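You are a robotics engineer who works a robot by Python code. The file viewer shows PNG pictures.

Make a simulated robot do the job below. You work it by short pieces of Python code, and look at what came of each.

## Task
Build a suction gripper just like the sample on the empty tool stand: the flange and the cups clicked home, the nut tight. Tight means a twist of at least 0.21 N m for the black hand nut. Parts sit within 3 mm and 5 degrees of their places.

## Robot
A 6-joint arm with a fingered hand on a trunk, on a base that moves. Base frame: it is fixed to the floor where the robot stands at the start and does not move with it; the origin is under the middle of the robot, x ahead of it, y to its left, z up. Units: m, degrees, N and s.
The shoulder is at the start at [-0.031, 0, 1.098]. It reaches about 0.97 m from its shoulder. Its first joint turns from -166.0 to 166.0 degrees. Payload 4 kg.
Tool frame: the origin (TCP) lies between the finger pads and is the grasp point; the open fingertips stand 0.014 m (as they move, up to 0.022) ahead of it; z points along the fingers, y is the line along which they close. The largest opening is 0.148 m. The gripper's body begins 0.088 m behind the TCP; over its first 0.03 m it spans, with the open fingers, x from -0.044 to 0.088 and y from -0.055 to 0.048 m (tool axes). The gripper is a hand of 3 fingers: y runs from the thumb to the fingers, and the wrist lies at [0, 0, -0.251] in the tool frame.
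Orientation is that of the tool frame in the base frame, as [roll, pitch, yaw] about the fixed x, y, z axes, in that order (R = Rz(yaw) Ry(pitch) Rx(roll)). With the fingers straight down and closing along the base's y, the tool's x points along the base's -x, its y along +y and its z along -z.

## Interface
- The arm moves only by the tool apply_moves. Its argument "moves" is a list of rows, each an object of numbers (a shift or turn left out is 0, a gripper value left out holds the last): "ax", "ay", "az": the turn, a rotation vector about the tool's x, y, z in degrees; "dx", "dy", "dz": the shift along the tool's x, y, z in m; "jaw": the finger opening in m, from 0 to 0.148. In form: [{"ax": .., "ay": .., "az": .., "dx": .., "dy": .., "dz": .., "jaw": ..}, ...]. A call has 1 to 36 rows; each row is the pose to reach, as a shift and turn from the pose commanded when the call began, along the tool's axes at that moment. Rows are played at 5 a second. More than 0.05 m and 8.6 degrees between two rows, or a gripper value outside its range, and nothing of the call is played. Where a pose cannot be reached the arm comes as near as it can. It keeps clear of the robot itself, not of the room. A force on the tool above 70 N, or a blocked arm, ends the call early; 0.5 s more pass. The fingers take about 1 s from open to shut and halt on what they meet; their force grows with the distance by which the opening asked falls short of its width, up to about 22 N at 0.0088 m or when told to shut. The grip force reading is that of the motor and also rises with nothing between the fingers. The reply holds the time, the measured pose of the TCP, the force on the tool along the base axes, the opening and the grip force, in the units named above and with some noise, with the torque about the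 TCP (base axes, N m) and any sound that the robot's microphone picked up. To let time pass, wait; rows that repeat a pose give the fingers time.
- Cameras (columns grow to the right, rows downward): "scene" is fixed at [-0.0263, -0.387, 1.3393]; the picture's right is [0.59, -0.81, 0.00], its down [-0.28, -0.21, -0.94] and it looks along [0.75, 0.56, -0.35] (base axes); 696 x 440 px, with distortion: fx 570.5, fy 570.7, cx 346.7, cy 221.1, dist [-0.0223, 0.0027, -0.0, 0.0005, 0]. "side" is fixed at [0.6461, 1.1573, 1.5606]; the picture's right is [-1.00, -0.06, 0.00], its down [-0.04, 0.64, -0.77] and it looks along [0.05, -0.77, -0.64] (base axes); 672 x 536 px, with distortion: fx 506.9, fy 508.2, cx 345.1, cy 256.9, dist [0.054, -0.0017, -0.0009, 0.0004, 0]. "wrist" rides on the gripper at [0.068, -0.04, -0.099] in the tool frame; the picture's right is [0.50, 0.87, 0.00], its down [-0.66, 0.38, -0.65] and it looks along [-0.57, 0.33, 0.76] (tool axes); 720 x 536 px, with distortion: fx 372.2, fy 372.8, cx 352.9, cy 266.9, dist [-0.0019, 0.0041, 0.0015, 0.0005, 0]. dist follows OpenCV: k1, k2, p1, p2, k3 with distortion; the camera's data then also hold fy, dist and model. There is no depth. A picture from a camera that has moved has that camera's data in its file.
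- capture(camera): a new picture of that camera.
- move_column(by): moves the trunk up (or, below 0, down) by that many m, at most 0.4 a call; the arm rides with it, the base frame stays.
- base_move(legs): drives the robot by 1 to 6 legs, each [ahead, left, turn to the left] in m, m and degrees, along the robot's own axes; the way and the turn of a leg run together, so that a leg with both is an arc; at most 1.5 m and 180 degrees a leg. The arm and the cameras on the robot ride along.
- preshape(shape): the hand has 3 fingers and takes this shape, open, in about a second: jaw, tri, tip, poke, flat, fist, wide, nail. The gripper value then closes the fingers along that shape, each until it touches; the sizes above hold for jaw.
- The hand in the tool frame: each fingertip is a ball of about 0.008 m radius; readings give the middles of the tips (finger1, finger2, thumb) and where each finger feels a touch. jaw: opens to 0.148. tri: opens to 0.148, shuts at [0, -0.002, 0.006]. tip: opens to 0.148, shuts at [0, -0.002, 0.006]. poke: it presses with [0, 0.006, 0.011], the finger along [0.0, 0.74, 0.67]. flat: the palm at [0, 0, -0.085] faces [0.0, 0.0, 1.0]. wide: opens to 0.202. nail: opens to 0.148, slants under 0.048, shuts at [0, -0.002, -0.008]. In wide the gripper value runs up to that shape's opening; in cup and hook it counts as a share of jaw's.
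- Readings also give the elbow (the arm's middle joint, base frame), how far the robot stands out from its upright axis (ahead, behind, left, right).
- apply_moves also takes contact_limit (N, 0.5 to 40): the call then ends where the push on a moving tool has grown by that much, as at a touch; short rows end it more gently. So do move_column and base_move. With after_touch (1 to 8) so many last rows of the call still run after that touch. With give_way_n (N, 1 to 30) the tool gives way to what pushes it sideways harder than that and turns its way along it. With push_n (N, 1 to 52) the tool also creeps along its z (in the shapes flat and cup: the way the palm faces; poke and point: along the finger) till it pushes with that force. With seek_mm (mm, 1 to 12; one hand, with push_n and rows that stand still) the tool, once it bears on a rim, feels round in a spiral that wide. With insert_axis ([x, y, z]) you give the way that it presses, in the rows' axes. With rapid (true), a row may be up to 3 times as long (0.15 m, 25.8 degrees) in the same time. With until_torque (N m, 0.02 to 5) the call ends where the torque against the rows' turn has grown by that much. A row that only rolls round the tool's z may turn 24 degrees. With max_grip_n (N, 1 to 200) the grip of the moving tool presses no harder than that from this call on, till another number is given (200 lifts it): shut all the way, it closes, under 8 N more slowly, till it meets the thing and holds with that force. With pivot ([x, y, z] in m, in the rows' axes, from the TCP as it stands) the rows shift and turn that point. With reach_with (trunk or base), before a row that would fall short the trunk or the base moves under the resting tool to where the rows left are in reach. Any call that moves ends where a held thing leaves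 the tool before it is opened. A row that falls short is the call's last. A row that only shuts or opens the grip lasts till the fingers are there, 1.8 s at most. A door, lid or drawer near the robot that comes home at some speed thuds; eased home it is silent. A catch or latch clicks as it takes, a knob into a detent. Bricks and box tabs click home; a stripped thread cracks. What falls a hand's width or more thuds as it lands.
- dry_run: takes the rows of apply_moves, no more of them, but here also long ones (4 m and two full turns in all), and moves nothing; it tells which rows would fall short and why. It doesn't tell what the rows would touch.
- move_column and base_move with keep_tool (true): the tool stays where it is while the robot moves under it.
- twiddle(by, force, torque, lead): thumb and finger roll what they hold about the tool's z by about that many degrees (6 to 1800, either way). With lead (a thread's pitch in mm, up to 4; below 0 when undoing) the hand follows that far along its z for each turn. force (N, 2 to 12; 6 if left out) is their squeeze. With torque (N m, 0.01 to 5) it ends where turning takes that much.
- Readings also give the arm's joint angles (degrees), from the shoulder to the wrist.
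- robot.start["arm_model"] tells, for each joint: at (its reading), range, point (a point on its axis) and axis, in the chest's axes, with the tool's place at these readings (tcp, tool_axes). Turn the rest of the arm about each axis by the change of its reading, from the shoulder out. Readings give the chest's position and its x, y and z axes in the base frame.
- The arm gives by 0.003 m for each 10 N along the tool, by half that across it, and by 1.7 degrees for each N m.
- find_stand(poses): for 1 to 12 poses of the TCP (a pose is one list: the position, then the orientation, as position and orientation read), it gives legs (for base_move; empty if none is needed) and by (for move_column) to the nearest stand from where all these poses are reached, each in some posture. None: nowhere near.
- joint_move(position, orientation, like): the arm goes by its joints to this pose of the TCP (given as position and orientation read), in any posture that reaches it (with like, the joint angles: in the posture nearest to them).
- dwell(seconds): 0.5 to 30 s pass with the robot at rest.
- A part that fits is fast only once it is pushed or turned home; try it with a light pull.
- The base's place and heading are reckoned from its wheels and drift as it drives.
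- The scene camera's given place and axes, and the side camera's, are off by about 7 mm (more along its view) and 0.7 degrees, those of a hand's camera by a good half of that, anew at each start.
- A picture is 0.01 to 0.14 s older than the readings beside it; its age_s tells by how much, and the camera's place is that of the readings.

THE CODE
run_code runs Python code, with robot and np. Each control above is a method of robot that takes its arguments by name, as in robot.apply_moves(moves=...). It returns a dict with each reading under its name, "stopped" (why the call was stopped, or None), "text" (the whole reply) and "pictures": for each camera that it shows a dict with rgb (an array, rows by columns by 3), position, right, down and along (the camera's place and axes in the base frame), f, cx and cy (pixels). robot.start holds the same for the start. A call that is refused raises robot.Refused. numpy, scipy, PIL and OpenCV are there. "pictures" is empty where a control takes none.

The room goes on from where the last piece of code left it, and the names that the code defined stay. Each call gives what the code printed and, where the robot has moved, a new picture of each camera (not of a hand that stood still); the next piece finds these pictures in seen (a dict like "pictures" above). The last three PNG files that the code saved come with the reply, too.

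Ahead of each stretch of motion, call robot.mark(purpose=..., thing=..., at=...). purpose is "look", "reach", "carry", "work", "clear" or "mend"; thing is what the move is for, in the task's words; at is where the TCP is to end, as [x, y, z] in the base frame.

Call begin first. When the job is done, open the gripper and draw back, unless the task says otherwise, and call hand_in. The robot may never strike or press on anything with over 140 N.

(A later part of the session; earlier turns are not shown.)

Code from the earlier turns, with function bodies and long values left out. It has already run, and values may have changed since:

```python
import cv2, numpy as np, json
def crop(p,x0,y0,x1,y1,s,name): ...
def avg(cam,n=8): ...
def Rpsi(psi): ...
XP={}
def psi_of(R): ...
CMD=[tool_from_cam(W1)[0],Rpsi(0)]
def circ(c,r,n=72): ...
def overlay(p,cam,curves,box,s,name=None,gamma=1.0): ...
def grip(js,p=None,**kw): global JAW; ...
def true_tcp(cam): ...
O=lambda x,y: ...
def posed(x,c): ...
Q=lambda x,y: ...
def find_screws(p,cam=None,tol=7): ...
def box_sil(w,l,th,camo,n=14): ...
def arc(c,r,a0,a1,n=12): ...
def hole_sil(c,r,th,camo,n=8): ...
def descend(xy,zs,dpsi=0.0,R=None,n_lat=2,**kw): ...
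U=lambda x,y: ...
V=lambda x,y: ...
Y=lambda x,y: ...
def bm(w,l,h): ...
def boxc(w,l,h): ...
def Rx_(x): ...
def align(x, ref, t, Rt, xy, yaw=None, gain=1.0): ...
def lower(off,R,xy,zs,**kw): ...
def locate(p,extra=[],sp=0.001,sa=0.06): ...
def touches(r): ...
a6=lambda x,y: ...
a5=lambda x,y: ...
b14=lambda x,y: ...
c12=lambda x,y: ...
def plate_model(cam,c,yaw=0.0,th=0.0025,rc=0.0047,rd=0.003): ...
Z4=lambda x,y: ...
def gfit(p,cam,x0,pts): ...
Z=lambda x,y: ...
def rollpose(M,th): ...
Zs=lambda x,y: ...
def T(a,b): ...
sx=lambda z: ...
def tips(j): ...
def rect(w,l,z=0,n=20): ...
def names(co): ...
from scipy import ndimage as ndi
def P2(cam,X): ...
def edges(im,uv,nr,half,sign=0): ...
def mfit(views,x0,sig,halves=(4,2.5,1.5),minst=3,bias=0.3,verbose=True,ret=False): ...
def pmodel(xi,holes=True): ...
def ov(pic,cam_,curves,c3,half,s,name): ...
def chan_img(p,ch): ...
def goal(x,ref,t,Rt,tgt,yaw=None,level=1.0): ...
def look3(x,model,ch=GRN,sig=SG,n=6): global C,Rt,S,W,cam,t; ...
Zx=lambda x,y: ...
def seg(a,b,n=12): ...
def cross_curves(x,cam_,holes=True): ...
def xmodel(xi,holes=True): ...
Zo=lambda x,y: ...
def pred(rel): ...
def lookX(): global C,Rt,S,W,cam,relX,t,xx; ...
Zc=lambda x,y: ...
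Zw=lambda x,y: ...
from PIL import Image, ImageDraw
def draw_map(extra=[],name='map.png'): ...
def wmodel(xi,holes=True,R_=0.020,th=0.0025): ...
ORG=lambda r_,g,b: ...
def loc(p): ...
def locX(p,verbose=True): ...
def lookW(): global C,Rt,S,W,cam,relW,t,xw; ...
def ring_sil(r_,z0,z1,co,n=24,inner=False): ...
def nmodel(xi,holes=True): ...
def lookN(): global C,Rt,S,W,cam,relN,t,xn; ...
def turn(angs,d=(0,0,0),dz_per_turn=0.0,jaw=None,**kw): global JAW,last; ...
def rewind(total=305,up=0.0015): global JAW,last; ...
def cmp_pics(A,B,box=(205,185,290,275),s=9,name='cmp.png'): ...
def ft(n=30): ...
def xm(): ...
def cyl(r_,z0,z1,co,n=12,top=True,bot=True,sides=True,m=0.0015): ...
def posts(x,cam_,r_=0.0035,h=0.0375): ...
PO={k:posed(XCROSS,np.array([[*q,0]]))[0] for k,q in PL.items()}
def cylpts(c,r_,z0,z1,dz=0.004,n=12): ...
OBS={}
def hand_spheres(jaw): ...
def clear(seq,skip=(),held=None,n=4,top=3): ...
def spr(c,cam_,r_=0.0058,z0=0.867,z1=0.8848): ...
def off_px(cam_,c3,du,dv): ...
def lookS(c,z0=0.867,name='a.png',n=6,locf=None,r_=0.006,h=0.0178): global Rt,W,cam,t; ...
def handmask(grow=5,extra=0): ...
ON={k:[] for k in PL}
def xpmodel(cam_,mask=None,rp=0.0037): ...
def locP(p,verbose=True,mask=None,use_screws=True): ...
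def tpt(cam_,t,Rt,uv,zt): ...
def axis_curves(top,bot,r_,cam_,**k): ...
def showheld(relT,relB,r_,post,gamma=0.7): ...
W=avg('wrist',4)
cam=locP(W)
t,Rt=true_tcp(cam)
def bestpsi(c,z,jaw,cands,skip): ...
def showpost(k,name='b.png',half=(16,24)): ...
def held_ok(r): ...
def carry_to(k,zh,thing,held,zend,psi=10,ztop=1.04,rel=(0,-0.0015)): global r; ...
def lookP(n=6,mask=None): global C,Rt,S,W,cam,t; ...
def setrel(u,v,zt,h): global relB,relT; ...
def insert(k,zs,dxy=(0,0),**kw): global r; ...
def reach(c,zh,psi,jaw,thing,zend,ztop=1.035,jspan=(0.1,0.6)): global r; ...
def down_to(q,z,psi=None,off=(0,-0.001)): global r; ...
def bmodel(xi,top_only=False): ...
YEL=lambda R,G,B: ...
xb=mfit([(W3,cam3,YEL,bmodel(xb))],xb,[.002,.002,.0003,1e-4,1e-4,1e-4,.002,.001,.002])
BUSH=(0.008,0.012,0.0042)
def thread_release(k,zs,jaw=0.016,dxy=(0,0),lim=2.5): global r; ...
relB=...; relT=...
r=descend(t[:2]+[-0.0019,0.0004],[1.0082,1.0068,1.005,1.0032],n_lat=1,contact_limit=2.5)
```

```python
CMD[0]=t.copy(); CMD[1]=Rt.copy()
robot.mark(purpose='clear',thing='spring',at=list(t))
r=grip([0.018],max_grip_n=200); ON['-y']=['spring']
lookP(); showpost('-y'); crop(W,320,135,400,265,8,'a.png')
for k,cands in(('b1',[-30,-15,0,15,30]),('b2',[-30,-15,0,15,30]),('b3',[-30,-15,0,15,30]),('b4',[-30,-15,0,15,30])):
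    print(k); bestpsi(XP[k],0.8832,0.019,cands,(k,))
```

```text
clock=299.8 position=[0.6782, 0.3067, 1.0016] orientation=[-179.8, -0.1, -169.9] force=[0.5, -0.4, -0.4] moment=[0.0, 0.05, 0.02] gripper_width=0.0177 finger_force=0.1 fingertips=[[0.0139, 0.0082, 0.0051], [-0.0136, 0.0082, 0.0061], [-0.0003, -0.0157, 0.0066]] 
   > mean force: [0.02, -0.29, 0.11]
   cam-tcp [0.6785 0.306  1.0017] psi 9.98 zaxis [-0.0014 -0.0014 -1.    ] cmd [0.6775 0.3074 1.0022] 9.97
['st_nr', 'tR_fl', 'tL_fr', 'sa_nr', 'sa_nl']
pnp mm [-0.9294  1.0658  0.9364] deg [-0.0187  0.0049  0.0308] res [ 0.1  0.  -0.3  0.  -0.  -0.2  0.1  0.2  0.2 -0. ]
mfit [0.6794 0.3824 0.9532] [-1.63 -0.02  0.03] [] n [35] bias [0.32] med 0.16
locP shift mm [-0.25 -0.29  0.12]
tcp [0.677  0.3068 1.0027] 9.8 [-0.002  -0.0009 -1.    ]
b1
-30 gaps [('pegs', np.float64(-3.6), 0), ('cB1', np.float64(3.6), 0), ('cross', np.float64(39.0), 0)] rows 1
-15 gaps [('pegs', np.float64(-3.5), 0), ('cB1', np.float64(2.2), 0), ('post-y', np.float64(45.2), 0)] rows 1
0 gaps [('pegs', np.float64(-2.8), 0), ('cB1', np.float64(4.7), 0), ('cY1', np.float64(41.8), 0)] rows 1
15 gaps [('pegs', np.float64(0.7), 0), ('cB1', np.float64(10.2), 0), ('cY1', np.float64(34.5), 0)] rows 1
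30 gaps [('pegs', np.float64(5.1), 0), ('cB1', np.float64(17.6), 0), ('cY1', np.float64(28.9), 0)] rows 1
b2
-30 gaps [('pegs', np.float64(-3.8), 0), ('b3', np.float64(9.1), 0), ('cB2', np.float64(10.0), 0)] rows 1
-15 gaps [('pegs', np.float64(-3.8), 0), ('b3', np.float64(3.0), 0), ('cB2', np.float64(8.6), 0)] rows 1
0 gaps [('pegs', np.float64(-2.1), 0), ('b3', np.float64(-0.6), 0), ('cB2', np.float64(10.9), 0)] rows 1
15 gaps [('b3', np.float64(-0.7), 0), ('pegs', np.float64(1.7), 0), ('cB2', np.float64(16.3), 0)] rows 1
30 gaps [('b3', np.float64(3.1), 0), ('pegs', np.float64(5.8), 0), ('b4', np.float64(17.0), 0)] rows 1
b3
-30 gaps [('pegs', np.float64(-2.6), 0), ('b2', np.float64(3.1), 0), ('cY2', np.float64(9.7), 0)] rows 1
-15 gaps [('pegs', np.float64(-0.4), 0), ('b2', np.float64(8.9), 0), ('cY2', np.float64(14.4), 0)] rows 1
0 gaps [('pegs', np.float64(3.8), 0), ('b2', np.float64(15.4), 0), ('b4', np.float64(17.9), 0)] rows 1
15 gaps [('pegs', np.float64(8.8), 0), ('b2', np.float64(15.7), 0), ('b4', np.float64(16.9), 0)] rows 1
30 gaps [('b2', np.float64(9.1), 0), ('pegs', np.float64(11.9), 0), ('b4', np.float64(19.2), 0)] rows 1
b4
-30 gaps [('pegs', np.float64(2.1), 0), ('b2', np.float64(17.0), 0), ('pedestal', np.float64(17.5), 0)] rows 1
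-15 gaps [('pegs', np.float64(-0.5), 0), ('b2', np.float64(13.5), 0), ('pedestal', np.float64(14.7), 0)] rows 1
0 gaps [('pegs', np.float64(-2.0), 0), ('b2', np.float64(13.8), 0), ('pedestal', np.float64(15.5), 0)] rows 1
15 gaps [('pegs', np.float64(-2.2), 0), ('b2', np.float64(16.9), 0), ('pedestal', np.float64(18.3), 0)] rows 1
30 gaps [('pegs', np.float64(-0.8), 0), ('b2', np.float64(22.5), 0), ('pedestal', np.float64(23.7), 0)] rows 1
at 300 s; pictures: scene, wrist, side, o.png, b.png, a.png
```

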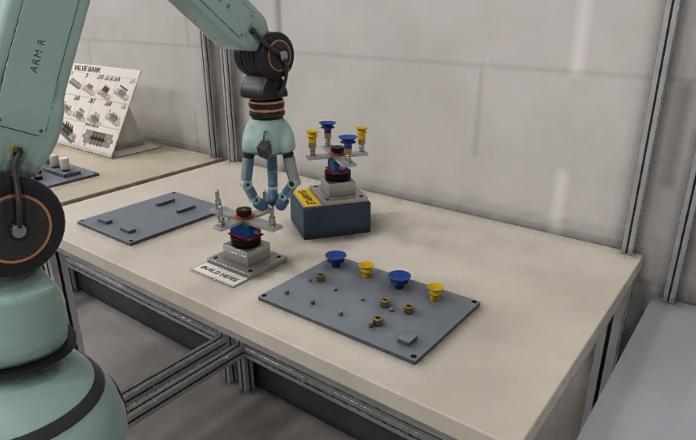

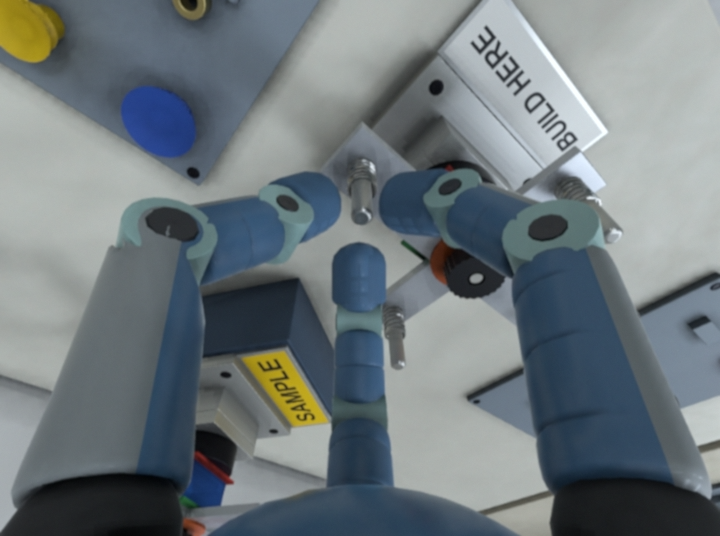

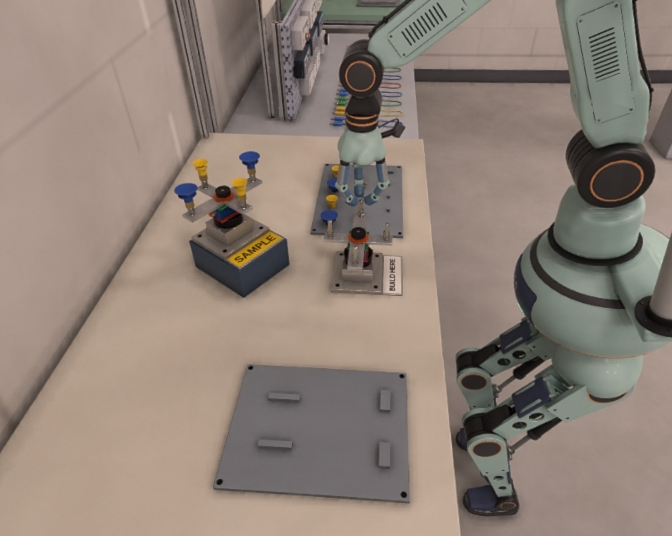

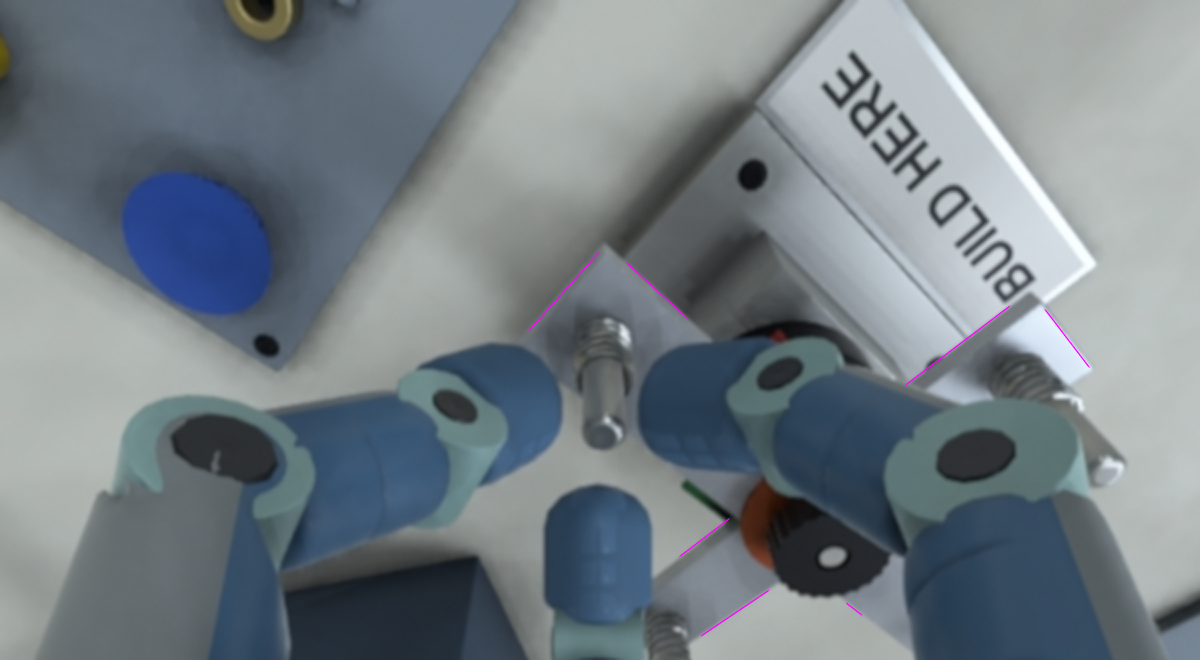

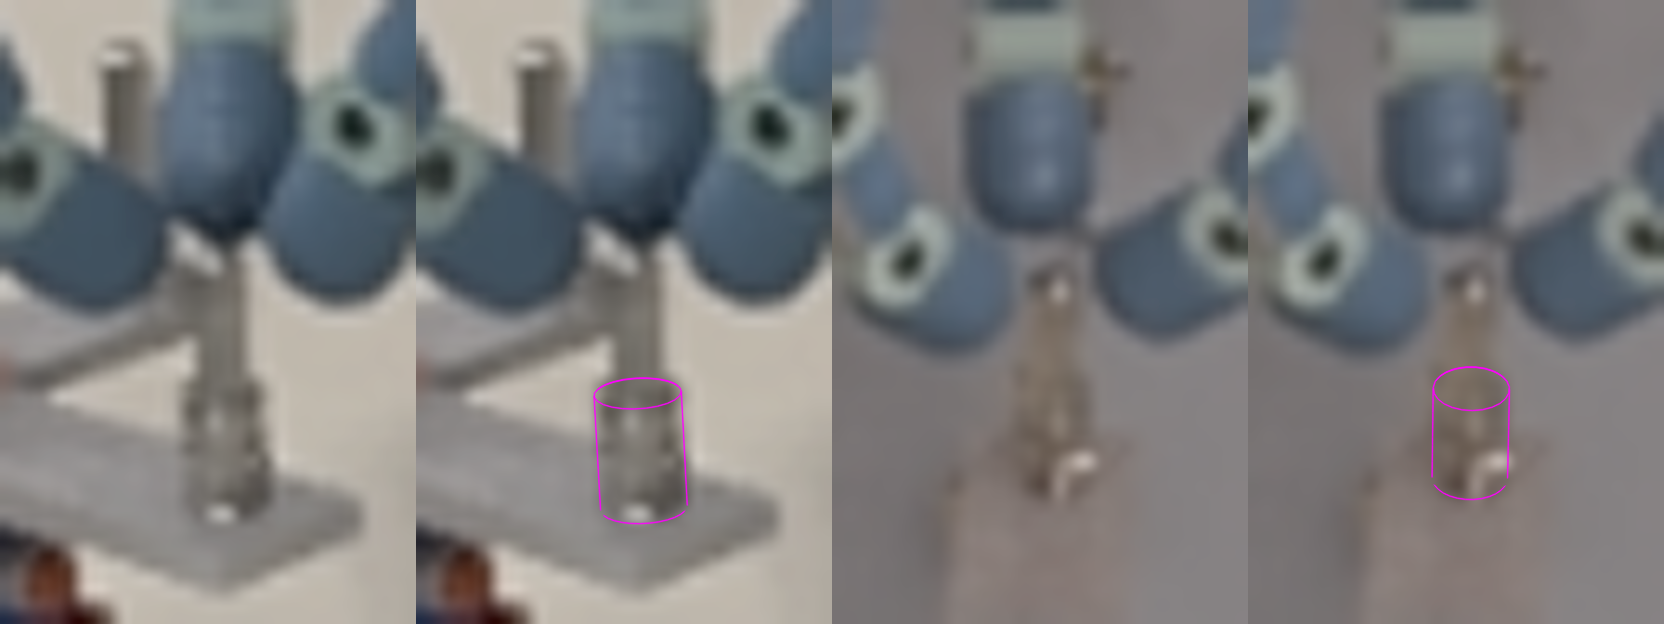

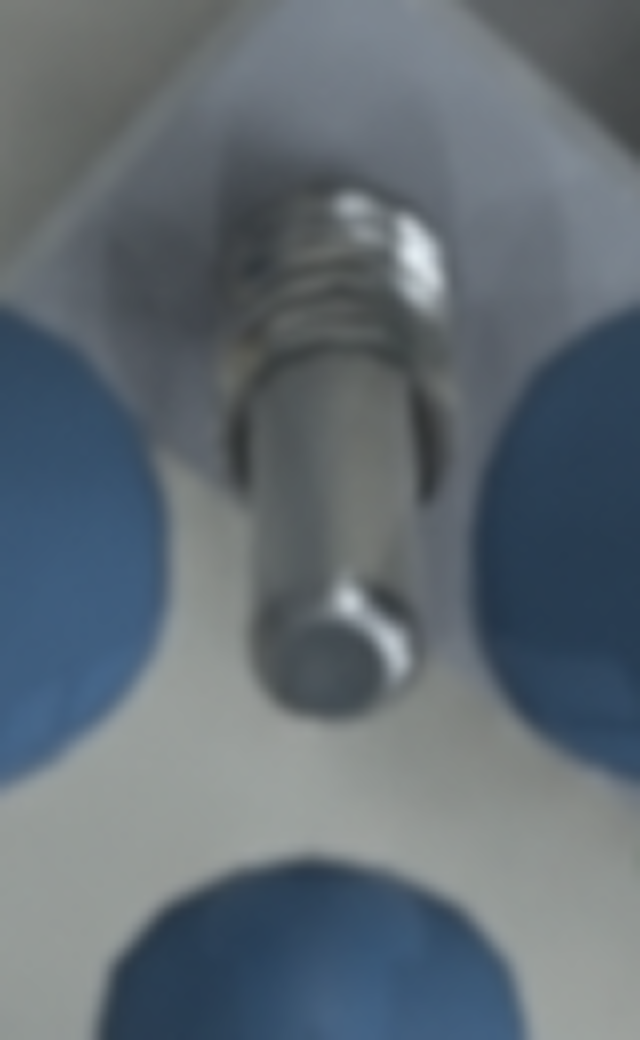

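```python
CMD[0]=t.copy(); CMD[1]=Rt.copy()
bestpsi(XP['b1'],0.8832,0.019,[42],('b1',))
def bfit(x0,views,sig=(.002,.002,.0002,1e-4,1e-4,1e-4),**k):
    return mfit([(p_,c_,YEL,bvis(x0,c_,m_)) for p_,c_,m_ in views],x0,list(sig),**k)
def bvis(x0,cam_,mask):
    co=Rx_(x0).T@(np.array(cam_['position'])-x0[:3]); R_,h,rh=BUSH
    cur=cyl(R_,-h,0,co,n=20,m=0.001)+[circ([0,0,0],rh,32)]; out=[]
    for c in cur:
        uv=np.round(P2(cam_,posed(x0,c))).astype(int); ok=np.ones(len(c),bool) if mask is None else ~mask[uv[:,1],uv[:,0]]
        lab,n=ndi.label(ok); out+=[c[lab==i] for i in range(1,n+1) if (lab==i).sum()>=3]
    return lambda x,cam__:[posed(x,c) for c in out]
def fingermask(p,grow=2):
    a=cv2.GaussianBlur(p['rgb'].astype(np.float32),(0,0),0.8); m=((a[...,2]-a[...,0])/(a.sum(2)+10)>0.125)
    m=cv2.morphologyEx(m.astype(np.uint8),cv2.MORPH_OPEN,np.ones((5,5),np.uint8))
    return cv2.dilate(m,np.ones((2*grow+1,2*grow+1),np.uint8))>0
def lookB(c,zt=0.879):
    global W,cam,t,Rt,xb
    W=avg('wrist',6); cam=loc(W); t,Rt=true_tcp(cam); fm=fingermask(W)
    xb=np.r_[c[:2],zt,0,0,0]
    xb=bfit(xb,[(W,cam,fm)],halves=(6,3),verbose=False); xb=bfit(xb,[(W,cam,fm)],halves=(2.5,1.5))
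    print('tcp',t,round(psi_of(Rt),1),Rt[:,2].round(4),'part in tool mm',(Rt.T@(xb[:3]-t)*1000).round(2))
    u,v=P2(cam,[xb[:3]-[0,0,.005]])[0]; box=(int(u-45),int(v-45),int(u+45),int(v+45))
    Image.fromarray(np.hstack([overlay(W,cam,[],box,8,None,0.7),overlay(W,cam,bvis(xb,cam,fm)(xb,cam),box,8,None,0.7)])).save('a.png')
reach(XP['b1'],0.903,42,0.019,'brass bushing',0.8832,ztop=1.03)
lookB(XP['b1'])
```

```text
42 gaps [('pegs', np.float64(8.7), 0), ('cB1', np.float64(23.8), 0), ('cY1', np.float64(26.7), 0)] rows 1
gaps [('post-y', np.float64(8.4), 0), ('b1', np.float64(12.0), 8), ('pegs', np.float64(21.0), 8), ('cB1', np.float64(27.0), 8), ('cY1', np.float64(34.9), 8)] rows 9
clock=302.1 position=[0.6908, 0.209, 0.9032] orientation=[179.9, -0.1, -138.0] force=[-0.2, 0.5, -0.1] moment=[0.02, -0.02, -0.03] gripper_width=0.0204 finger_force=0.0 fingertips=[[0.0153, 0.0086, 0.0055], [-0.0154, 0.0092, 0.0061], [-0.0002, -0.0178, 0.0055]] 
   cam-tcp [0.6911 0.2081 0.9029] psi 42.09 zaxis [-0.0023  0.0003 -1.    ] cmd [0.6898 0.2084 0.903 ] 42.0
['tR_nl']
pnp mm [0.0294 0.5686 0.4252] deg [ 0.007   0.0017 -0.0027] res [0. 0.]
mfit [0.6914 0.208  0.879 ] [-0.  0. -0.] [] n [80] bias [-0.45] med 0.23
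tcp [0.6911 0.2087 0.9033] 42.1 [-0.0024  0.0004 -1.    ] part in tool mm [ 0.19 -0.76 24.28]
at 302 s; pictures: scene, wrist, side, a.png
```

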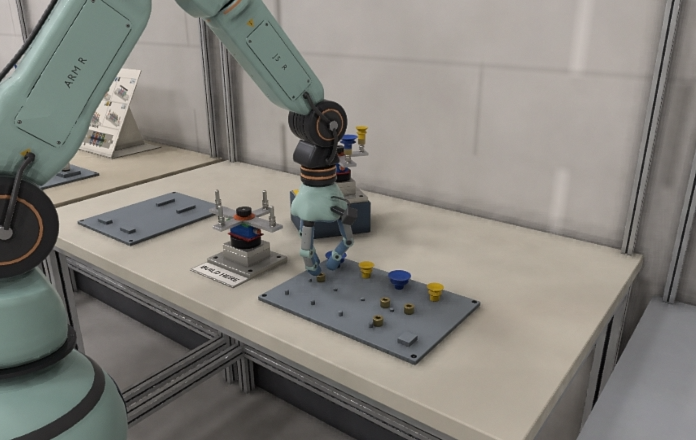

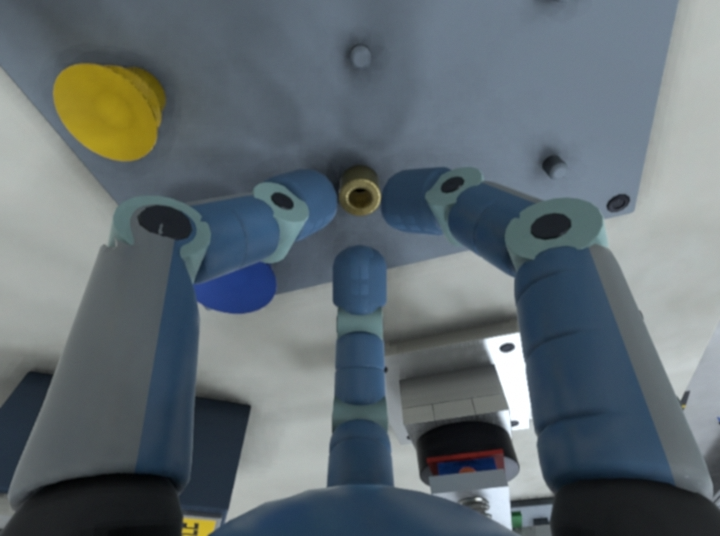

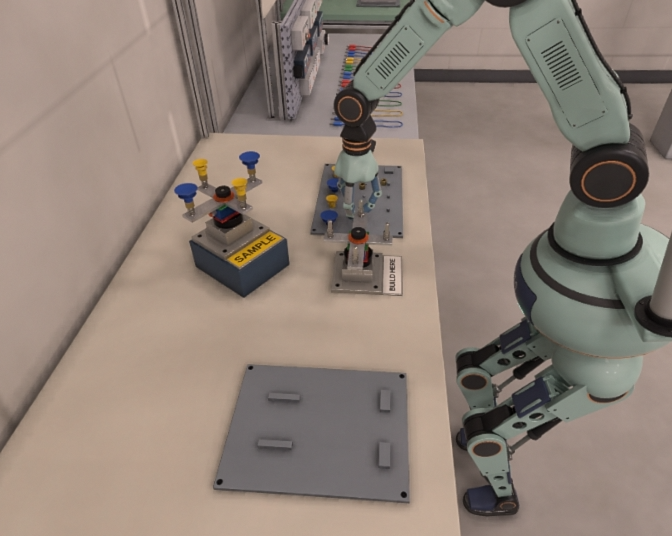

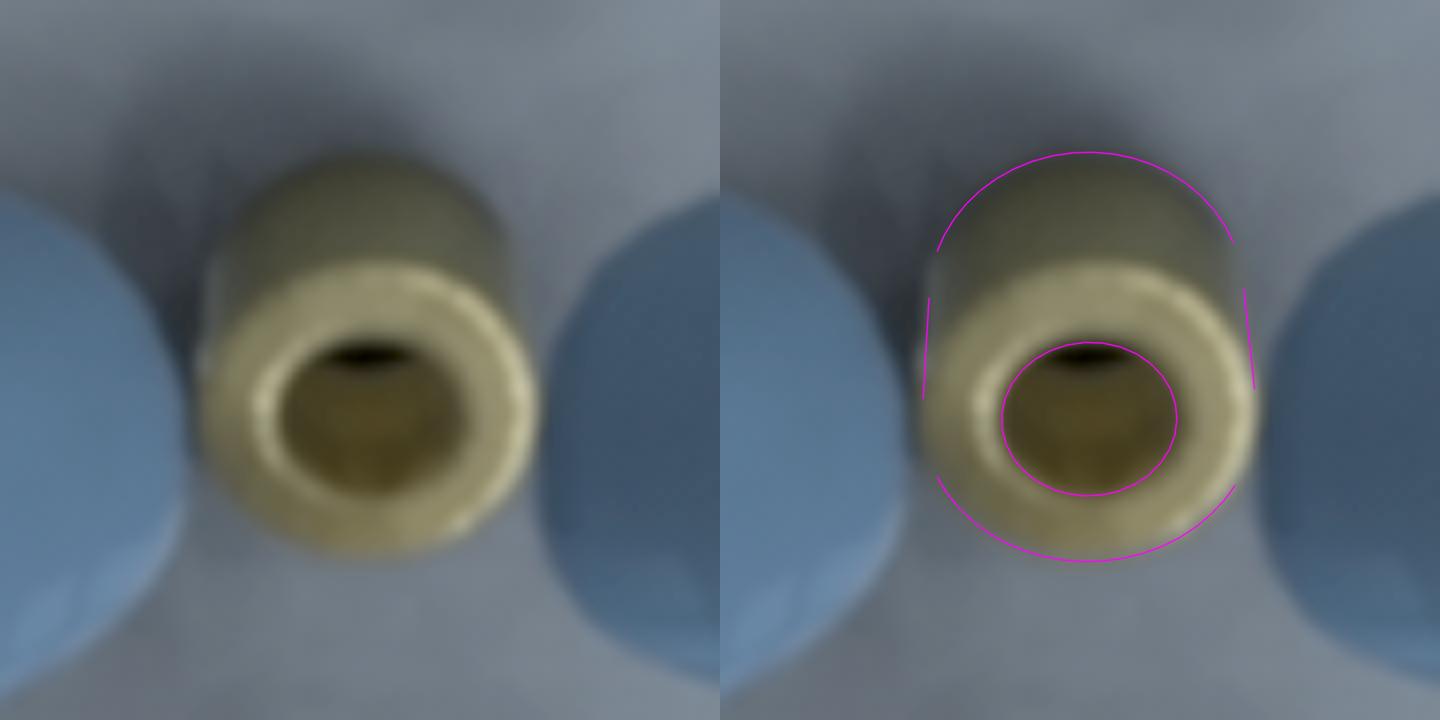

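```python
def down_tray(q,z=0.883,off=(0,-0.0005),lim=2.0):
    global r
    CMD[0]=t.copy(); CMD[1]=Rt.copy(); R_=Rpsi(psi_of(Rt))
    xy=np.array(q[:2])-(R_@np.array([*off,0]))[:2]
    zs=list(np.linspace(t[2],z+0.0045,int(np.ceil((t[2]-z-0.0045)/0.005))+1)[1:])+[z+0.002,z+0.0006,z]
    r=descend(xy,zs,R=R_,n_lat=2,contact_limit=lim)
down_tray(xb)
lookB(xb)
```

```text
clock=303.8 position=[0.693, 0.2082, 0.8839] orientation=[180.0, 0.0, -138.0] force=[0.5, -0.3, 0.2] moment=[0.03, 0.0, 0.0] gripper_width=0.0204 finger_force=0.1 fingertips=[[0.0153, 0.0086, 0.0055], [-0.0154, 0.0092, 0.0061], [-0.0002, -0.0178, 0.0055]] 
   cam-tcp [0.6927 0.2076 0.8842] psi 42.08 zaxis [ 0.0008  0.0009 -1.    ] cmd [0.6911 0.2084 0.883 ] 42.08
['st_fr', 'tR_nl']
pnp mm [-1.3312  1.6131 -1.2768] deg [-0.0195  0.0359 -0.0114] res [-0.  -1.   0.1  0.3]
mfit [0.6911 0.2084 0.879 ] [0. 0. 0.] [] n [46] bias [-0.2] med 0.19
tcp [0.6913 0.2092 0.8829] 42.1 [ 0.0002  0.0005 -1.    ] part in tool mm [ 0.62 -0.46  3.84]
at 304 s; pictures: scene, wrist, side, a.png
```

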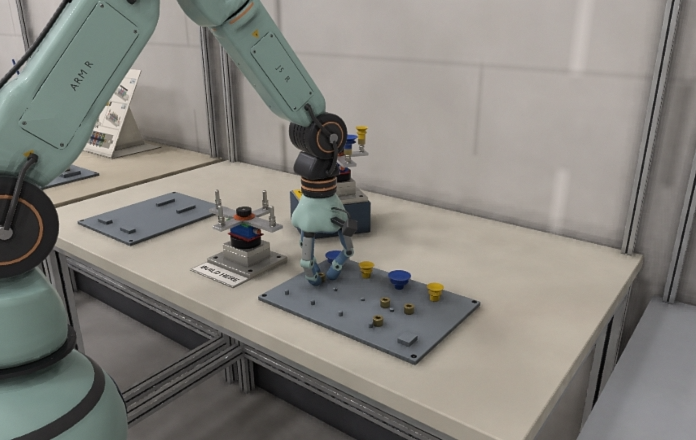

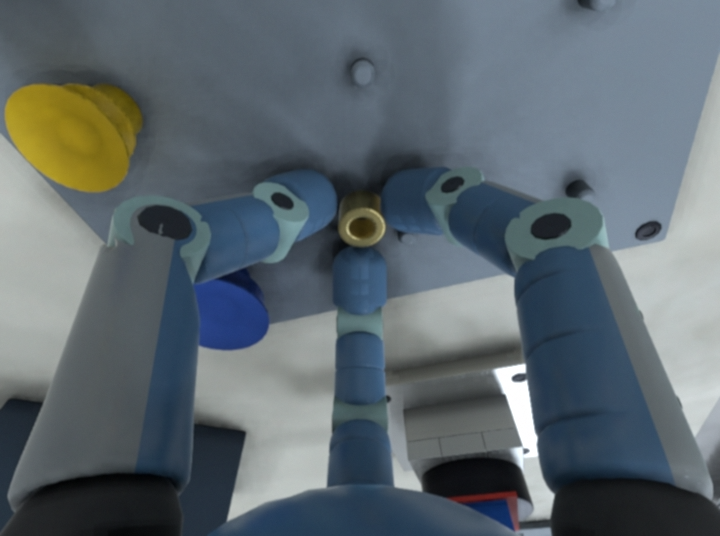

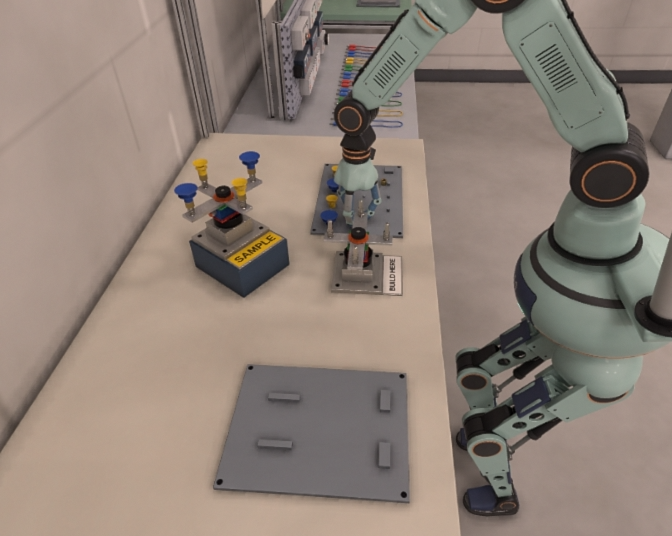

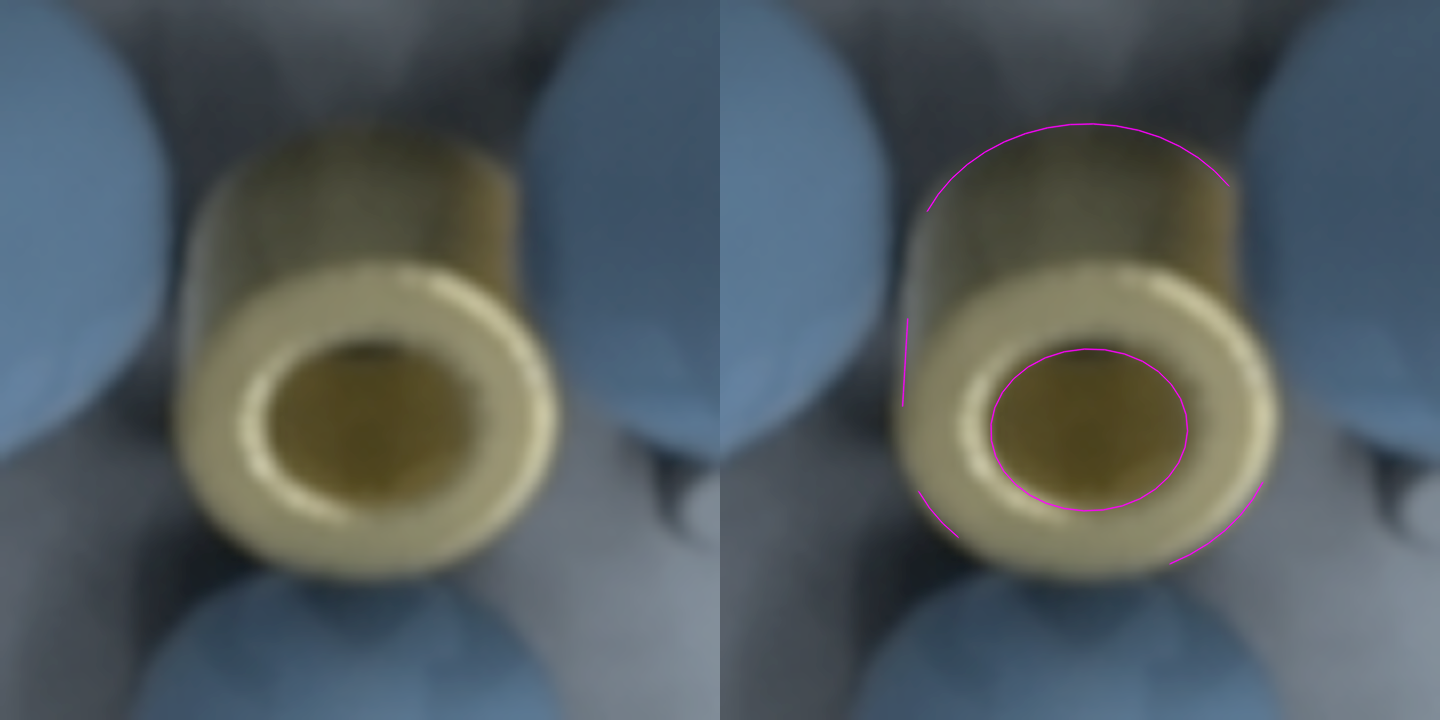

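```python
CMD[0]=t.copy(); CMD[1]=Rt.copy()
r=grip([0.0],p=t+[0,0,-0.0008],max_grip_n=4)
lookB(xb)
```

```text
clock=304.6 position=[0.6934, 0.208, 0.8834] orientation=[-180.0, 0.1, -137.9] force=[1.4, 0.2, 3.4] moment=[-0.05, -0.04, 0.03] gripper_width=0.0128 finger_force=4.4 fingertips=[[0.0118, 0.0071, 0.0059], [-0.012, 0.0068, 0.0063], [-0.0007, -0.0128, 0.0057]] 
   > touch: [[0.0083, 0.0032, 0.0059], [-0.0065, 0.003, 0.0052], [-0.0005, -0.0111, 0.0102]]
   cam-tcp [0.6931 0.2074 0.8837] psi 42.09 zaxis [ 0.0023  0.0003 -1.    ] cmd [0.6913 0.2092 0.8821] 42.07
['tR_nl']
pnp mm [-0.3533  0.1488  0.405 ] deg [0.0038 0.0044 0.0016] res [0. 0.]
mfit [0.6939 0.2087 0.8791] [0. 0. 0.] [] n [14] bias [0.04] med 0.07
tcp [0.6928 0.2076 0.8841] 42.1 [ 0.0022  0.0004 -1.    ] part in tool mm [-1.58  0.02  5.04]
at 305 s; pictures: scene, wrist, side, a.png
```

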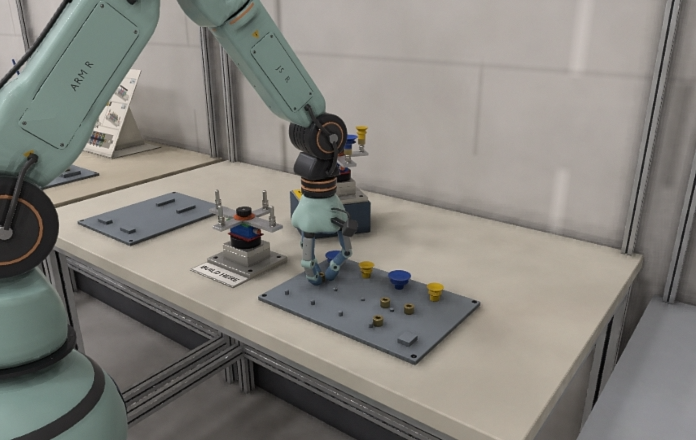

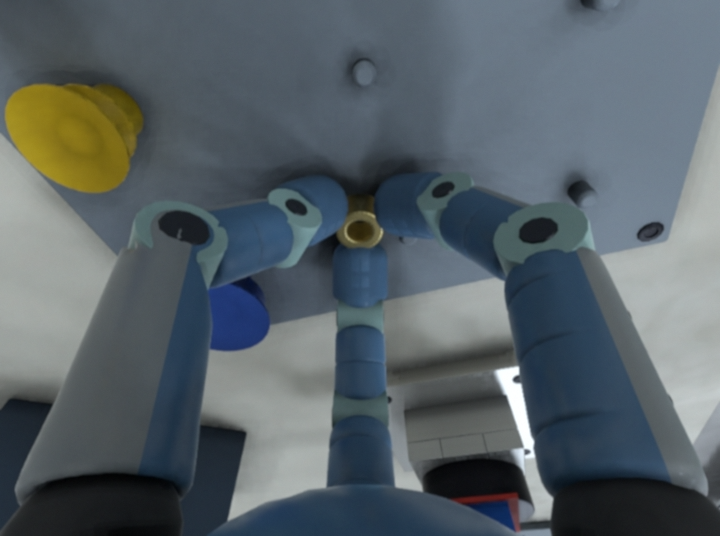

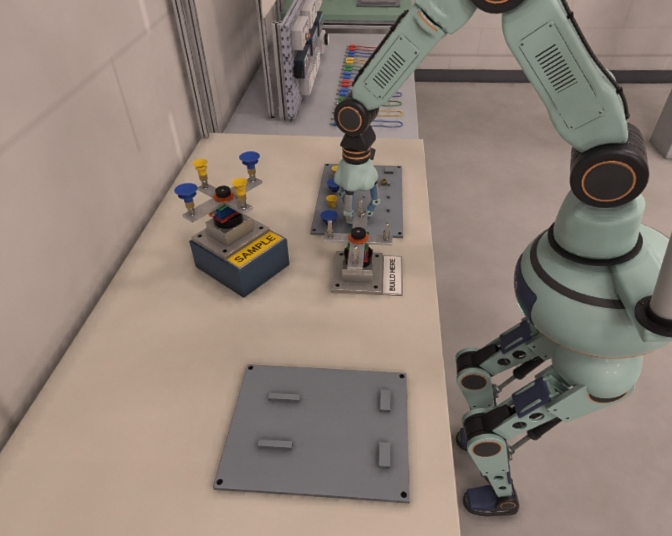

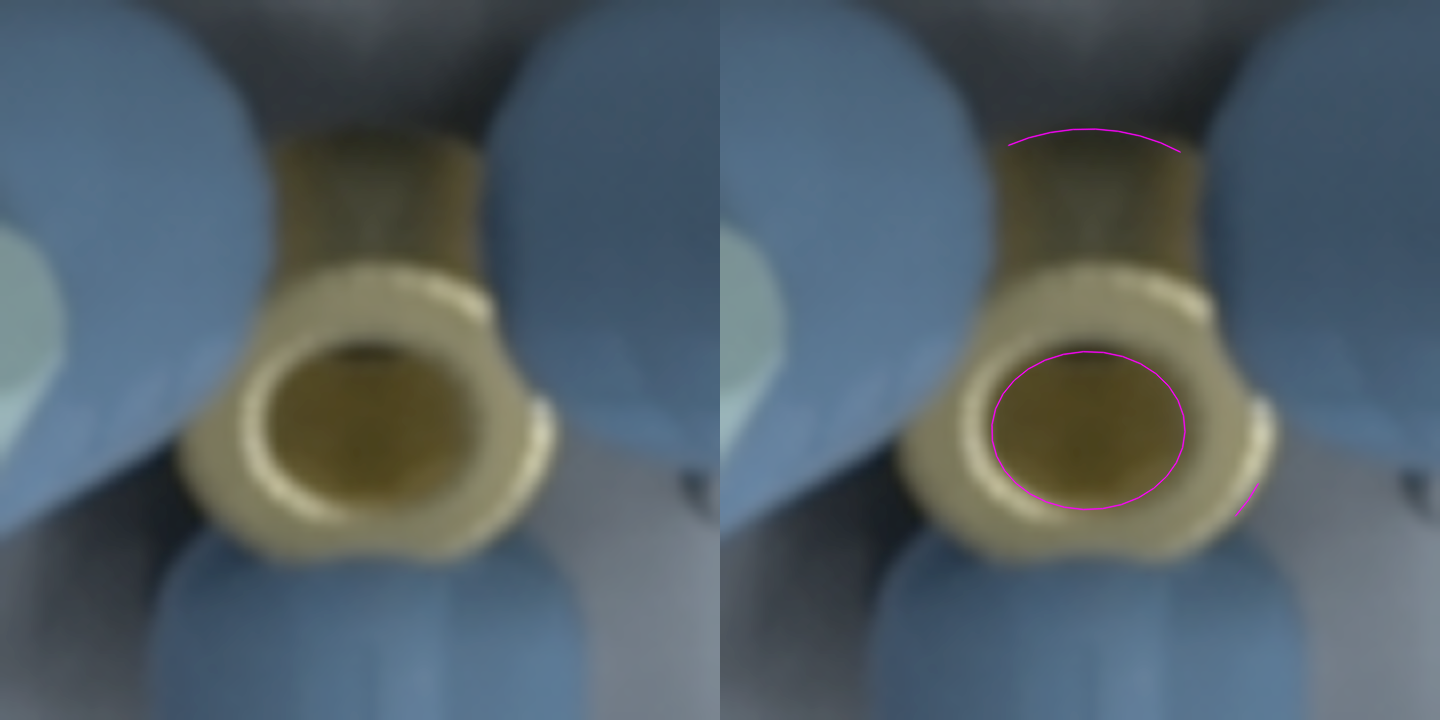

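```python
def bvis(x0,cam_,mask):
    co=Rx_(x0).T@(np.array(cam_['position'])-x0[:3]); R_,h,rh=BUSH
    a0=np.arctan2(co[1],co[0]); a=a0+np.pi+np.linspace(-1.75,1.75,48)
    cur=cyl(R_,-h,0,co,n=20,m=0.001,top=False)+[np.c_[R_*np.cos(a),R_*np.sin(a),np.full(len(a),-0.0003)],circ([0,0,0],rh,32)]; out=[]
    for c in cur:
        uv=np.round(P2(cam_,posed(x0,c))).astype(int); ok=np.ones(len(c),bool) if mask is None else ~mask[uv[:,1],uv[:,0]]
        lab,n=ndi.label(ok); out+=[c[lab==i] for i in range(1,n+1) if (lab==i).sum()>=3]
    return lambda x,cam__:[posed(x,c) for c in out]
def heldB(k,zt=0.0045):
    """bushing in the hand from the wrist picture"""
    global relT,relB,xb
    fm=fingermask(W,1); x0=np.r_[t+Rt@np.r_[relT[:2],zt],0,0,0]
    xb=bfit(x0,[(W,cam,fm)],sig=(.002,.002,.0003,1e-4,.02,.02),halves=(5,2.5),verbose=False)
    x1=xb.copy(); x1[2]=x0[2]; x1[3:]=0
    xb=bfit(x1,[(W,cam,fm)],sig=(.002,.002,.0003,1e-4,.02,.02),halves=(2.5,1.5))
    relT=Rt.T@(xb[:3]-t); relB=Rt.T@(posed(xb,np.array([[0,0,-BUSH[1]]]))[0]-t); print('rel mm',(relT*1000).round(2),(relB*1000).round(2))
    showheld(relT,relB,0.008,k)
CMD[0]=t.copy()-[0,0,0.001]; CMD[1]=Rt.copy(); del OBS['b1']
for k in PO: OBS['post'+k]=np.vstack([cylpts(PO[k],.004,.97,.991),cylpts(PO[k],.006,.953,.971)])
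carry_to('+y',1.017,'brass bushing',(0.008,0.017),0.995,rel=(-0.0008,0))
lookP(); relT=np.array([-0.001,0,0.0045]); heldB('+y')
```

```text
gaps [('post+y', np.float64(5.4), 11), ('pegs', np.float64(7.5), 0), ('cB1', np.float64(22.4), 0), ('post-y', np.float64(25.8), 6)] rows 12
clock=307.4 position=[0.68, 0.4569, 1.0143] orientation=[179.9, 0.0, -170.0] force=[-1.0, 0.4, 0.7] moment=[-0.01, 0.02, 0.0] gripper_width=0.013 finger_force=3.9 fingertips=[[0.0118, 0.0071, 0.0059], [-0.0122, 0.007, 0.0054], [0.0007, -0.0148, 0.0053]] 
   > touch: [[0.0076, 0.0028, 0.0067], [-0.0068, 0.0025, 0.0056], [0.0004, -0.0072, 0.0058]]
   cam-tcp [0.6805 0.4565 1.0145] psi 9.9 zaxis [ 0.0018  0.0035 -1.    ] cmd [0.6807 0.4569 1.017 ] 10.0
['tL_nr', 'sa_nr']
pnp mm [-1.7867  1.248   0.371 ] deg [0.0135 0.0143 0.0292] res [ 0.1 -0.   0.   0. ]
mfit [0.6795 0.3817 0.952 ] [-1.79  0.02  0.08] [] n [45] bias [0.53] med 0.19
locP shift mm [-0.41  0.37  1.34]
tcp [0.6782 0.4582 1.0162] 9.9 [ 0.0019  0.0038 -1.    ]
mfit [0.6798 0.4581 1.0116] [-0.   -0.07 -1.  ] [] n [48] bias [-0.] med 0.19
rel mm [-1.5  -0.35  4.57] [-1.67 -0.44 16.57]
bottom [0.68   0.4581 0.9996] off post mm [-1.49  1.06] top off [-1.7   1.08]
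at 307 s; pictures: scene, wrist, side, o.png, a.png, b.png
```

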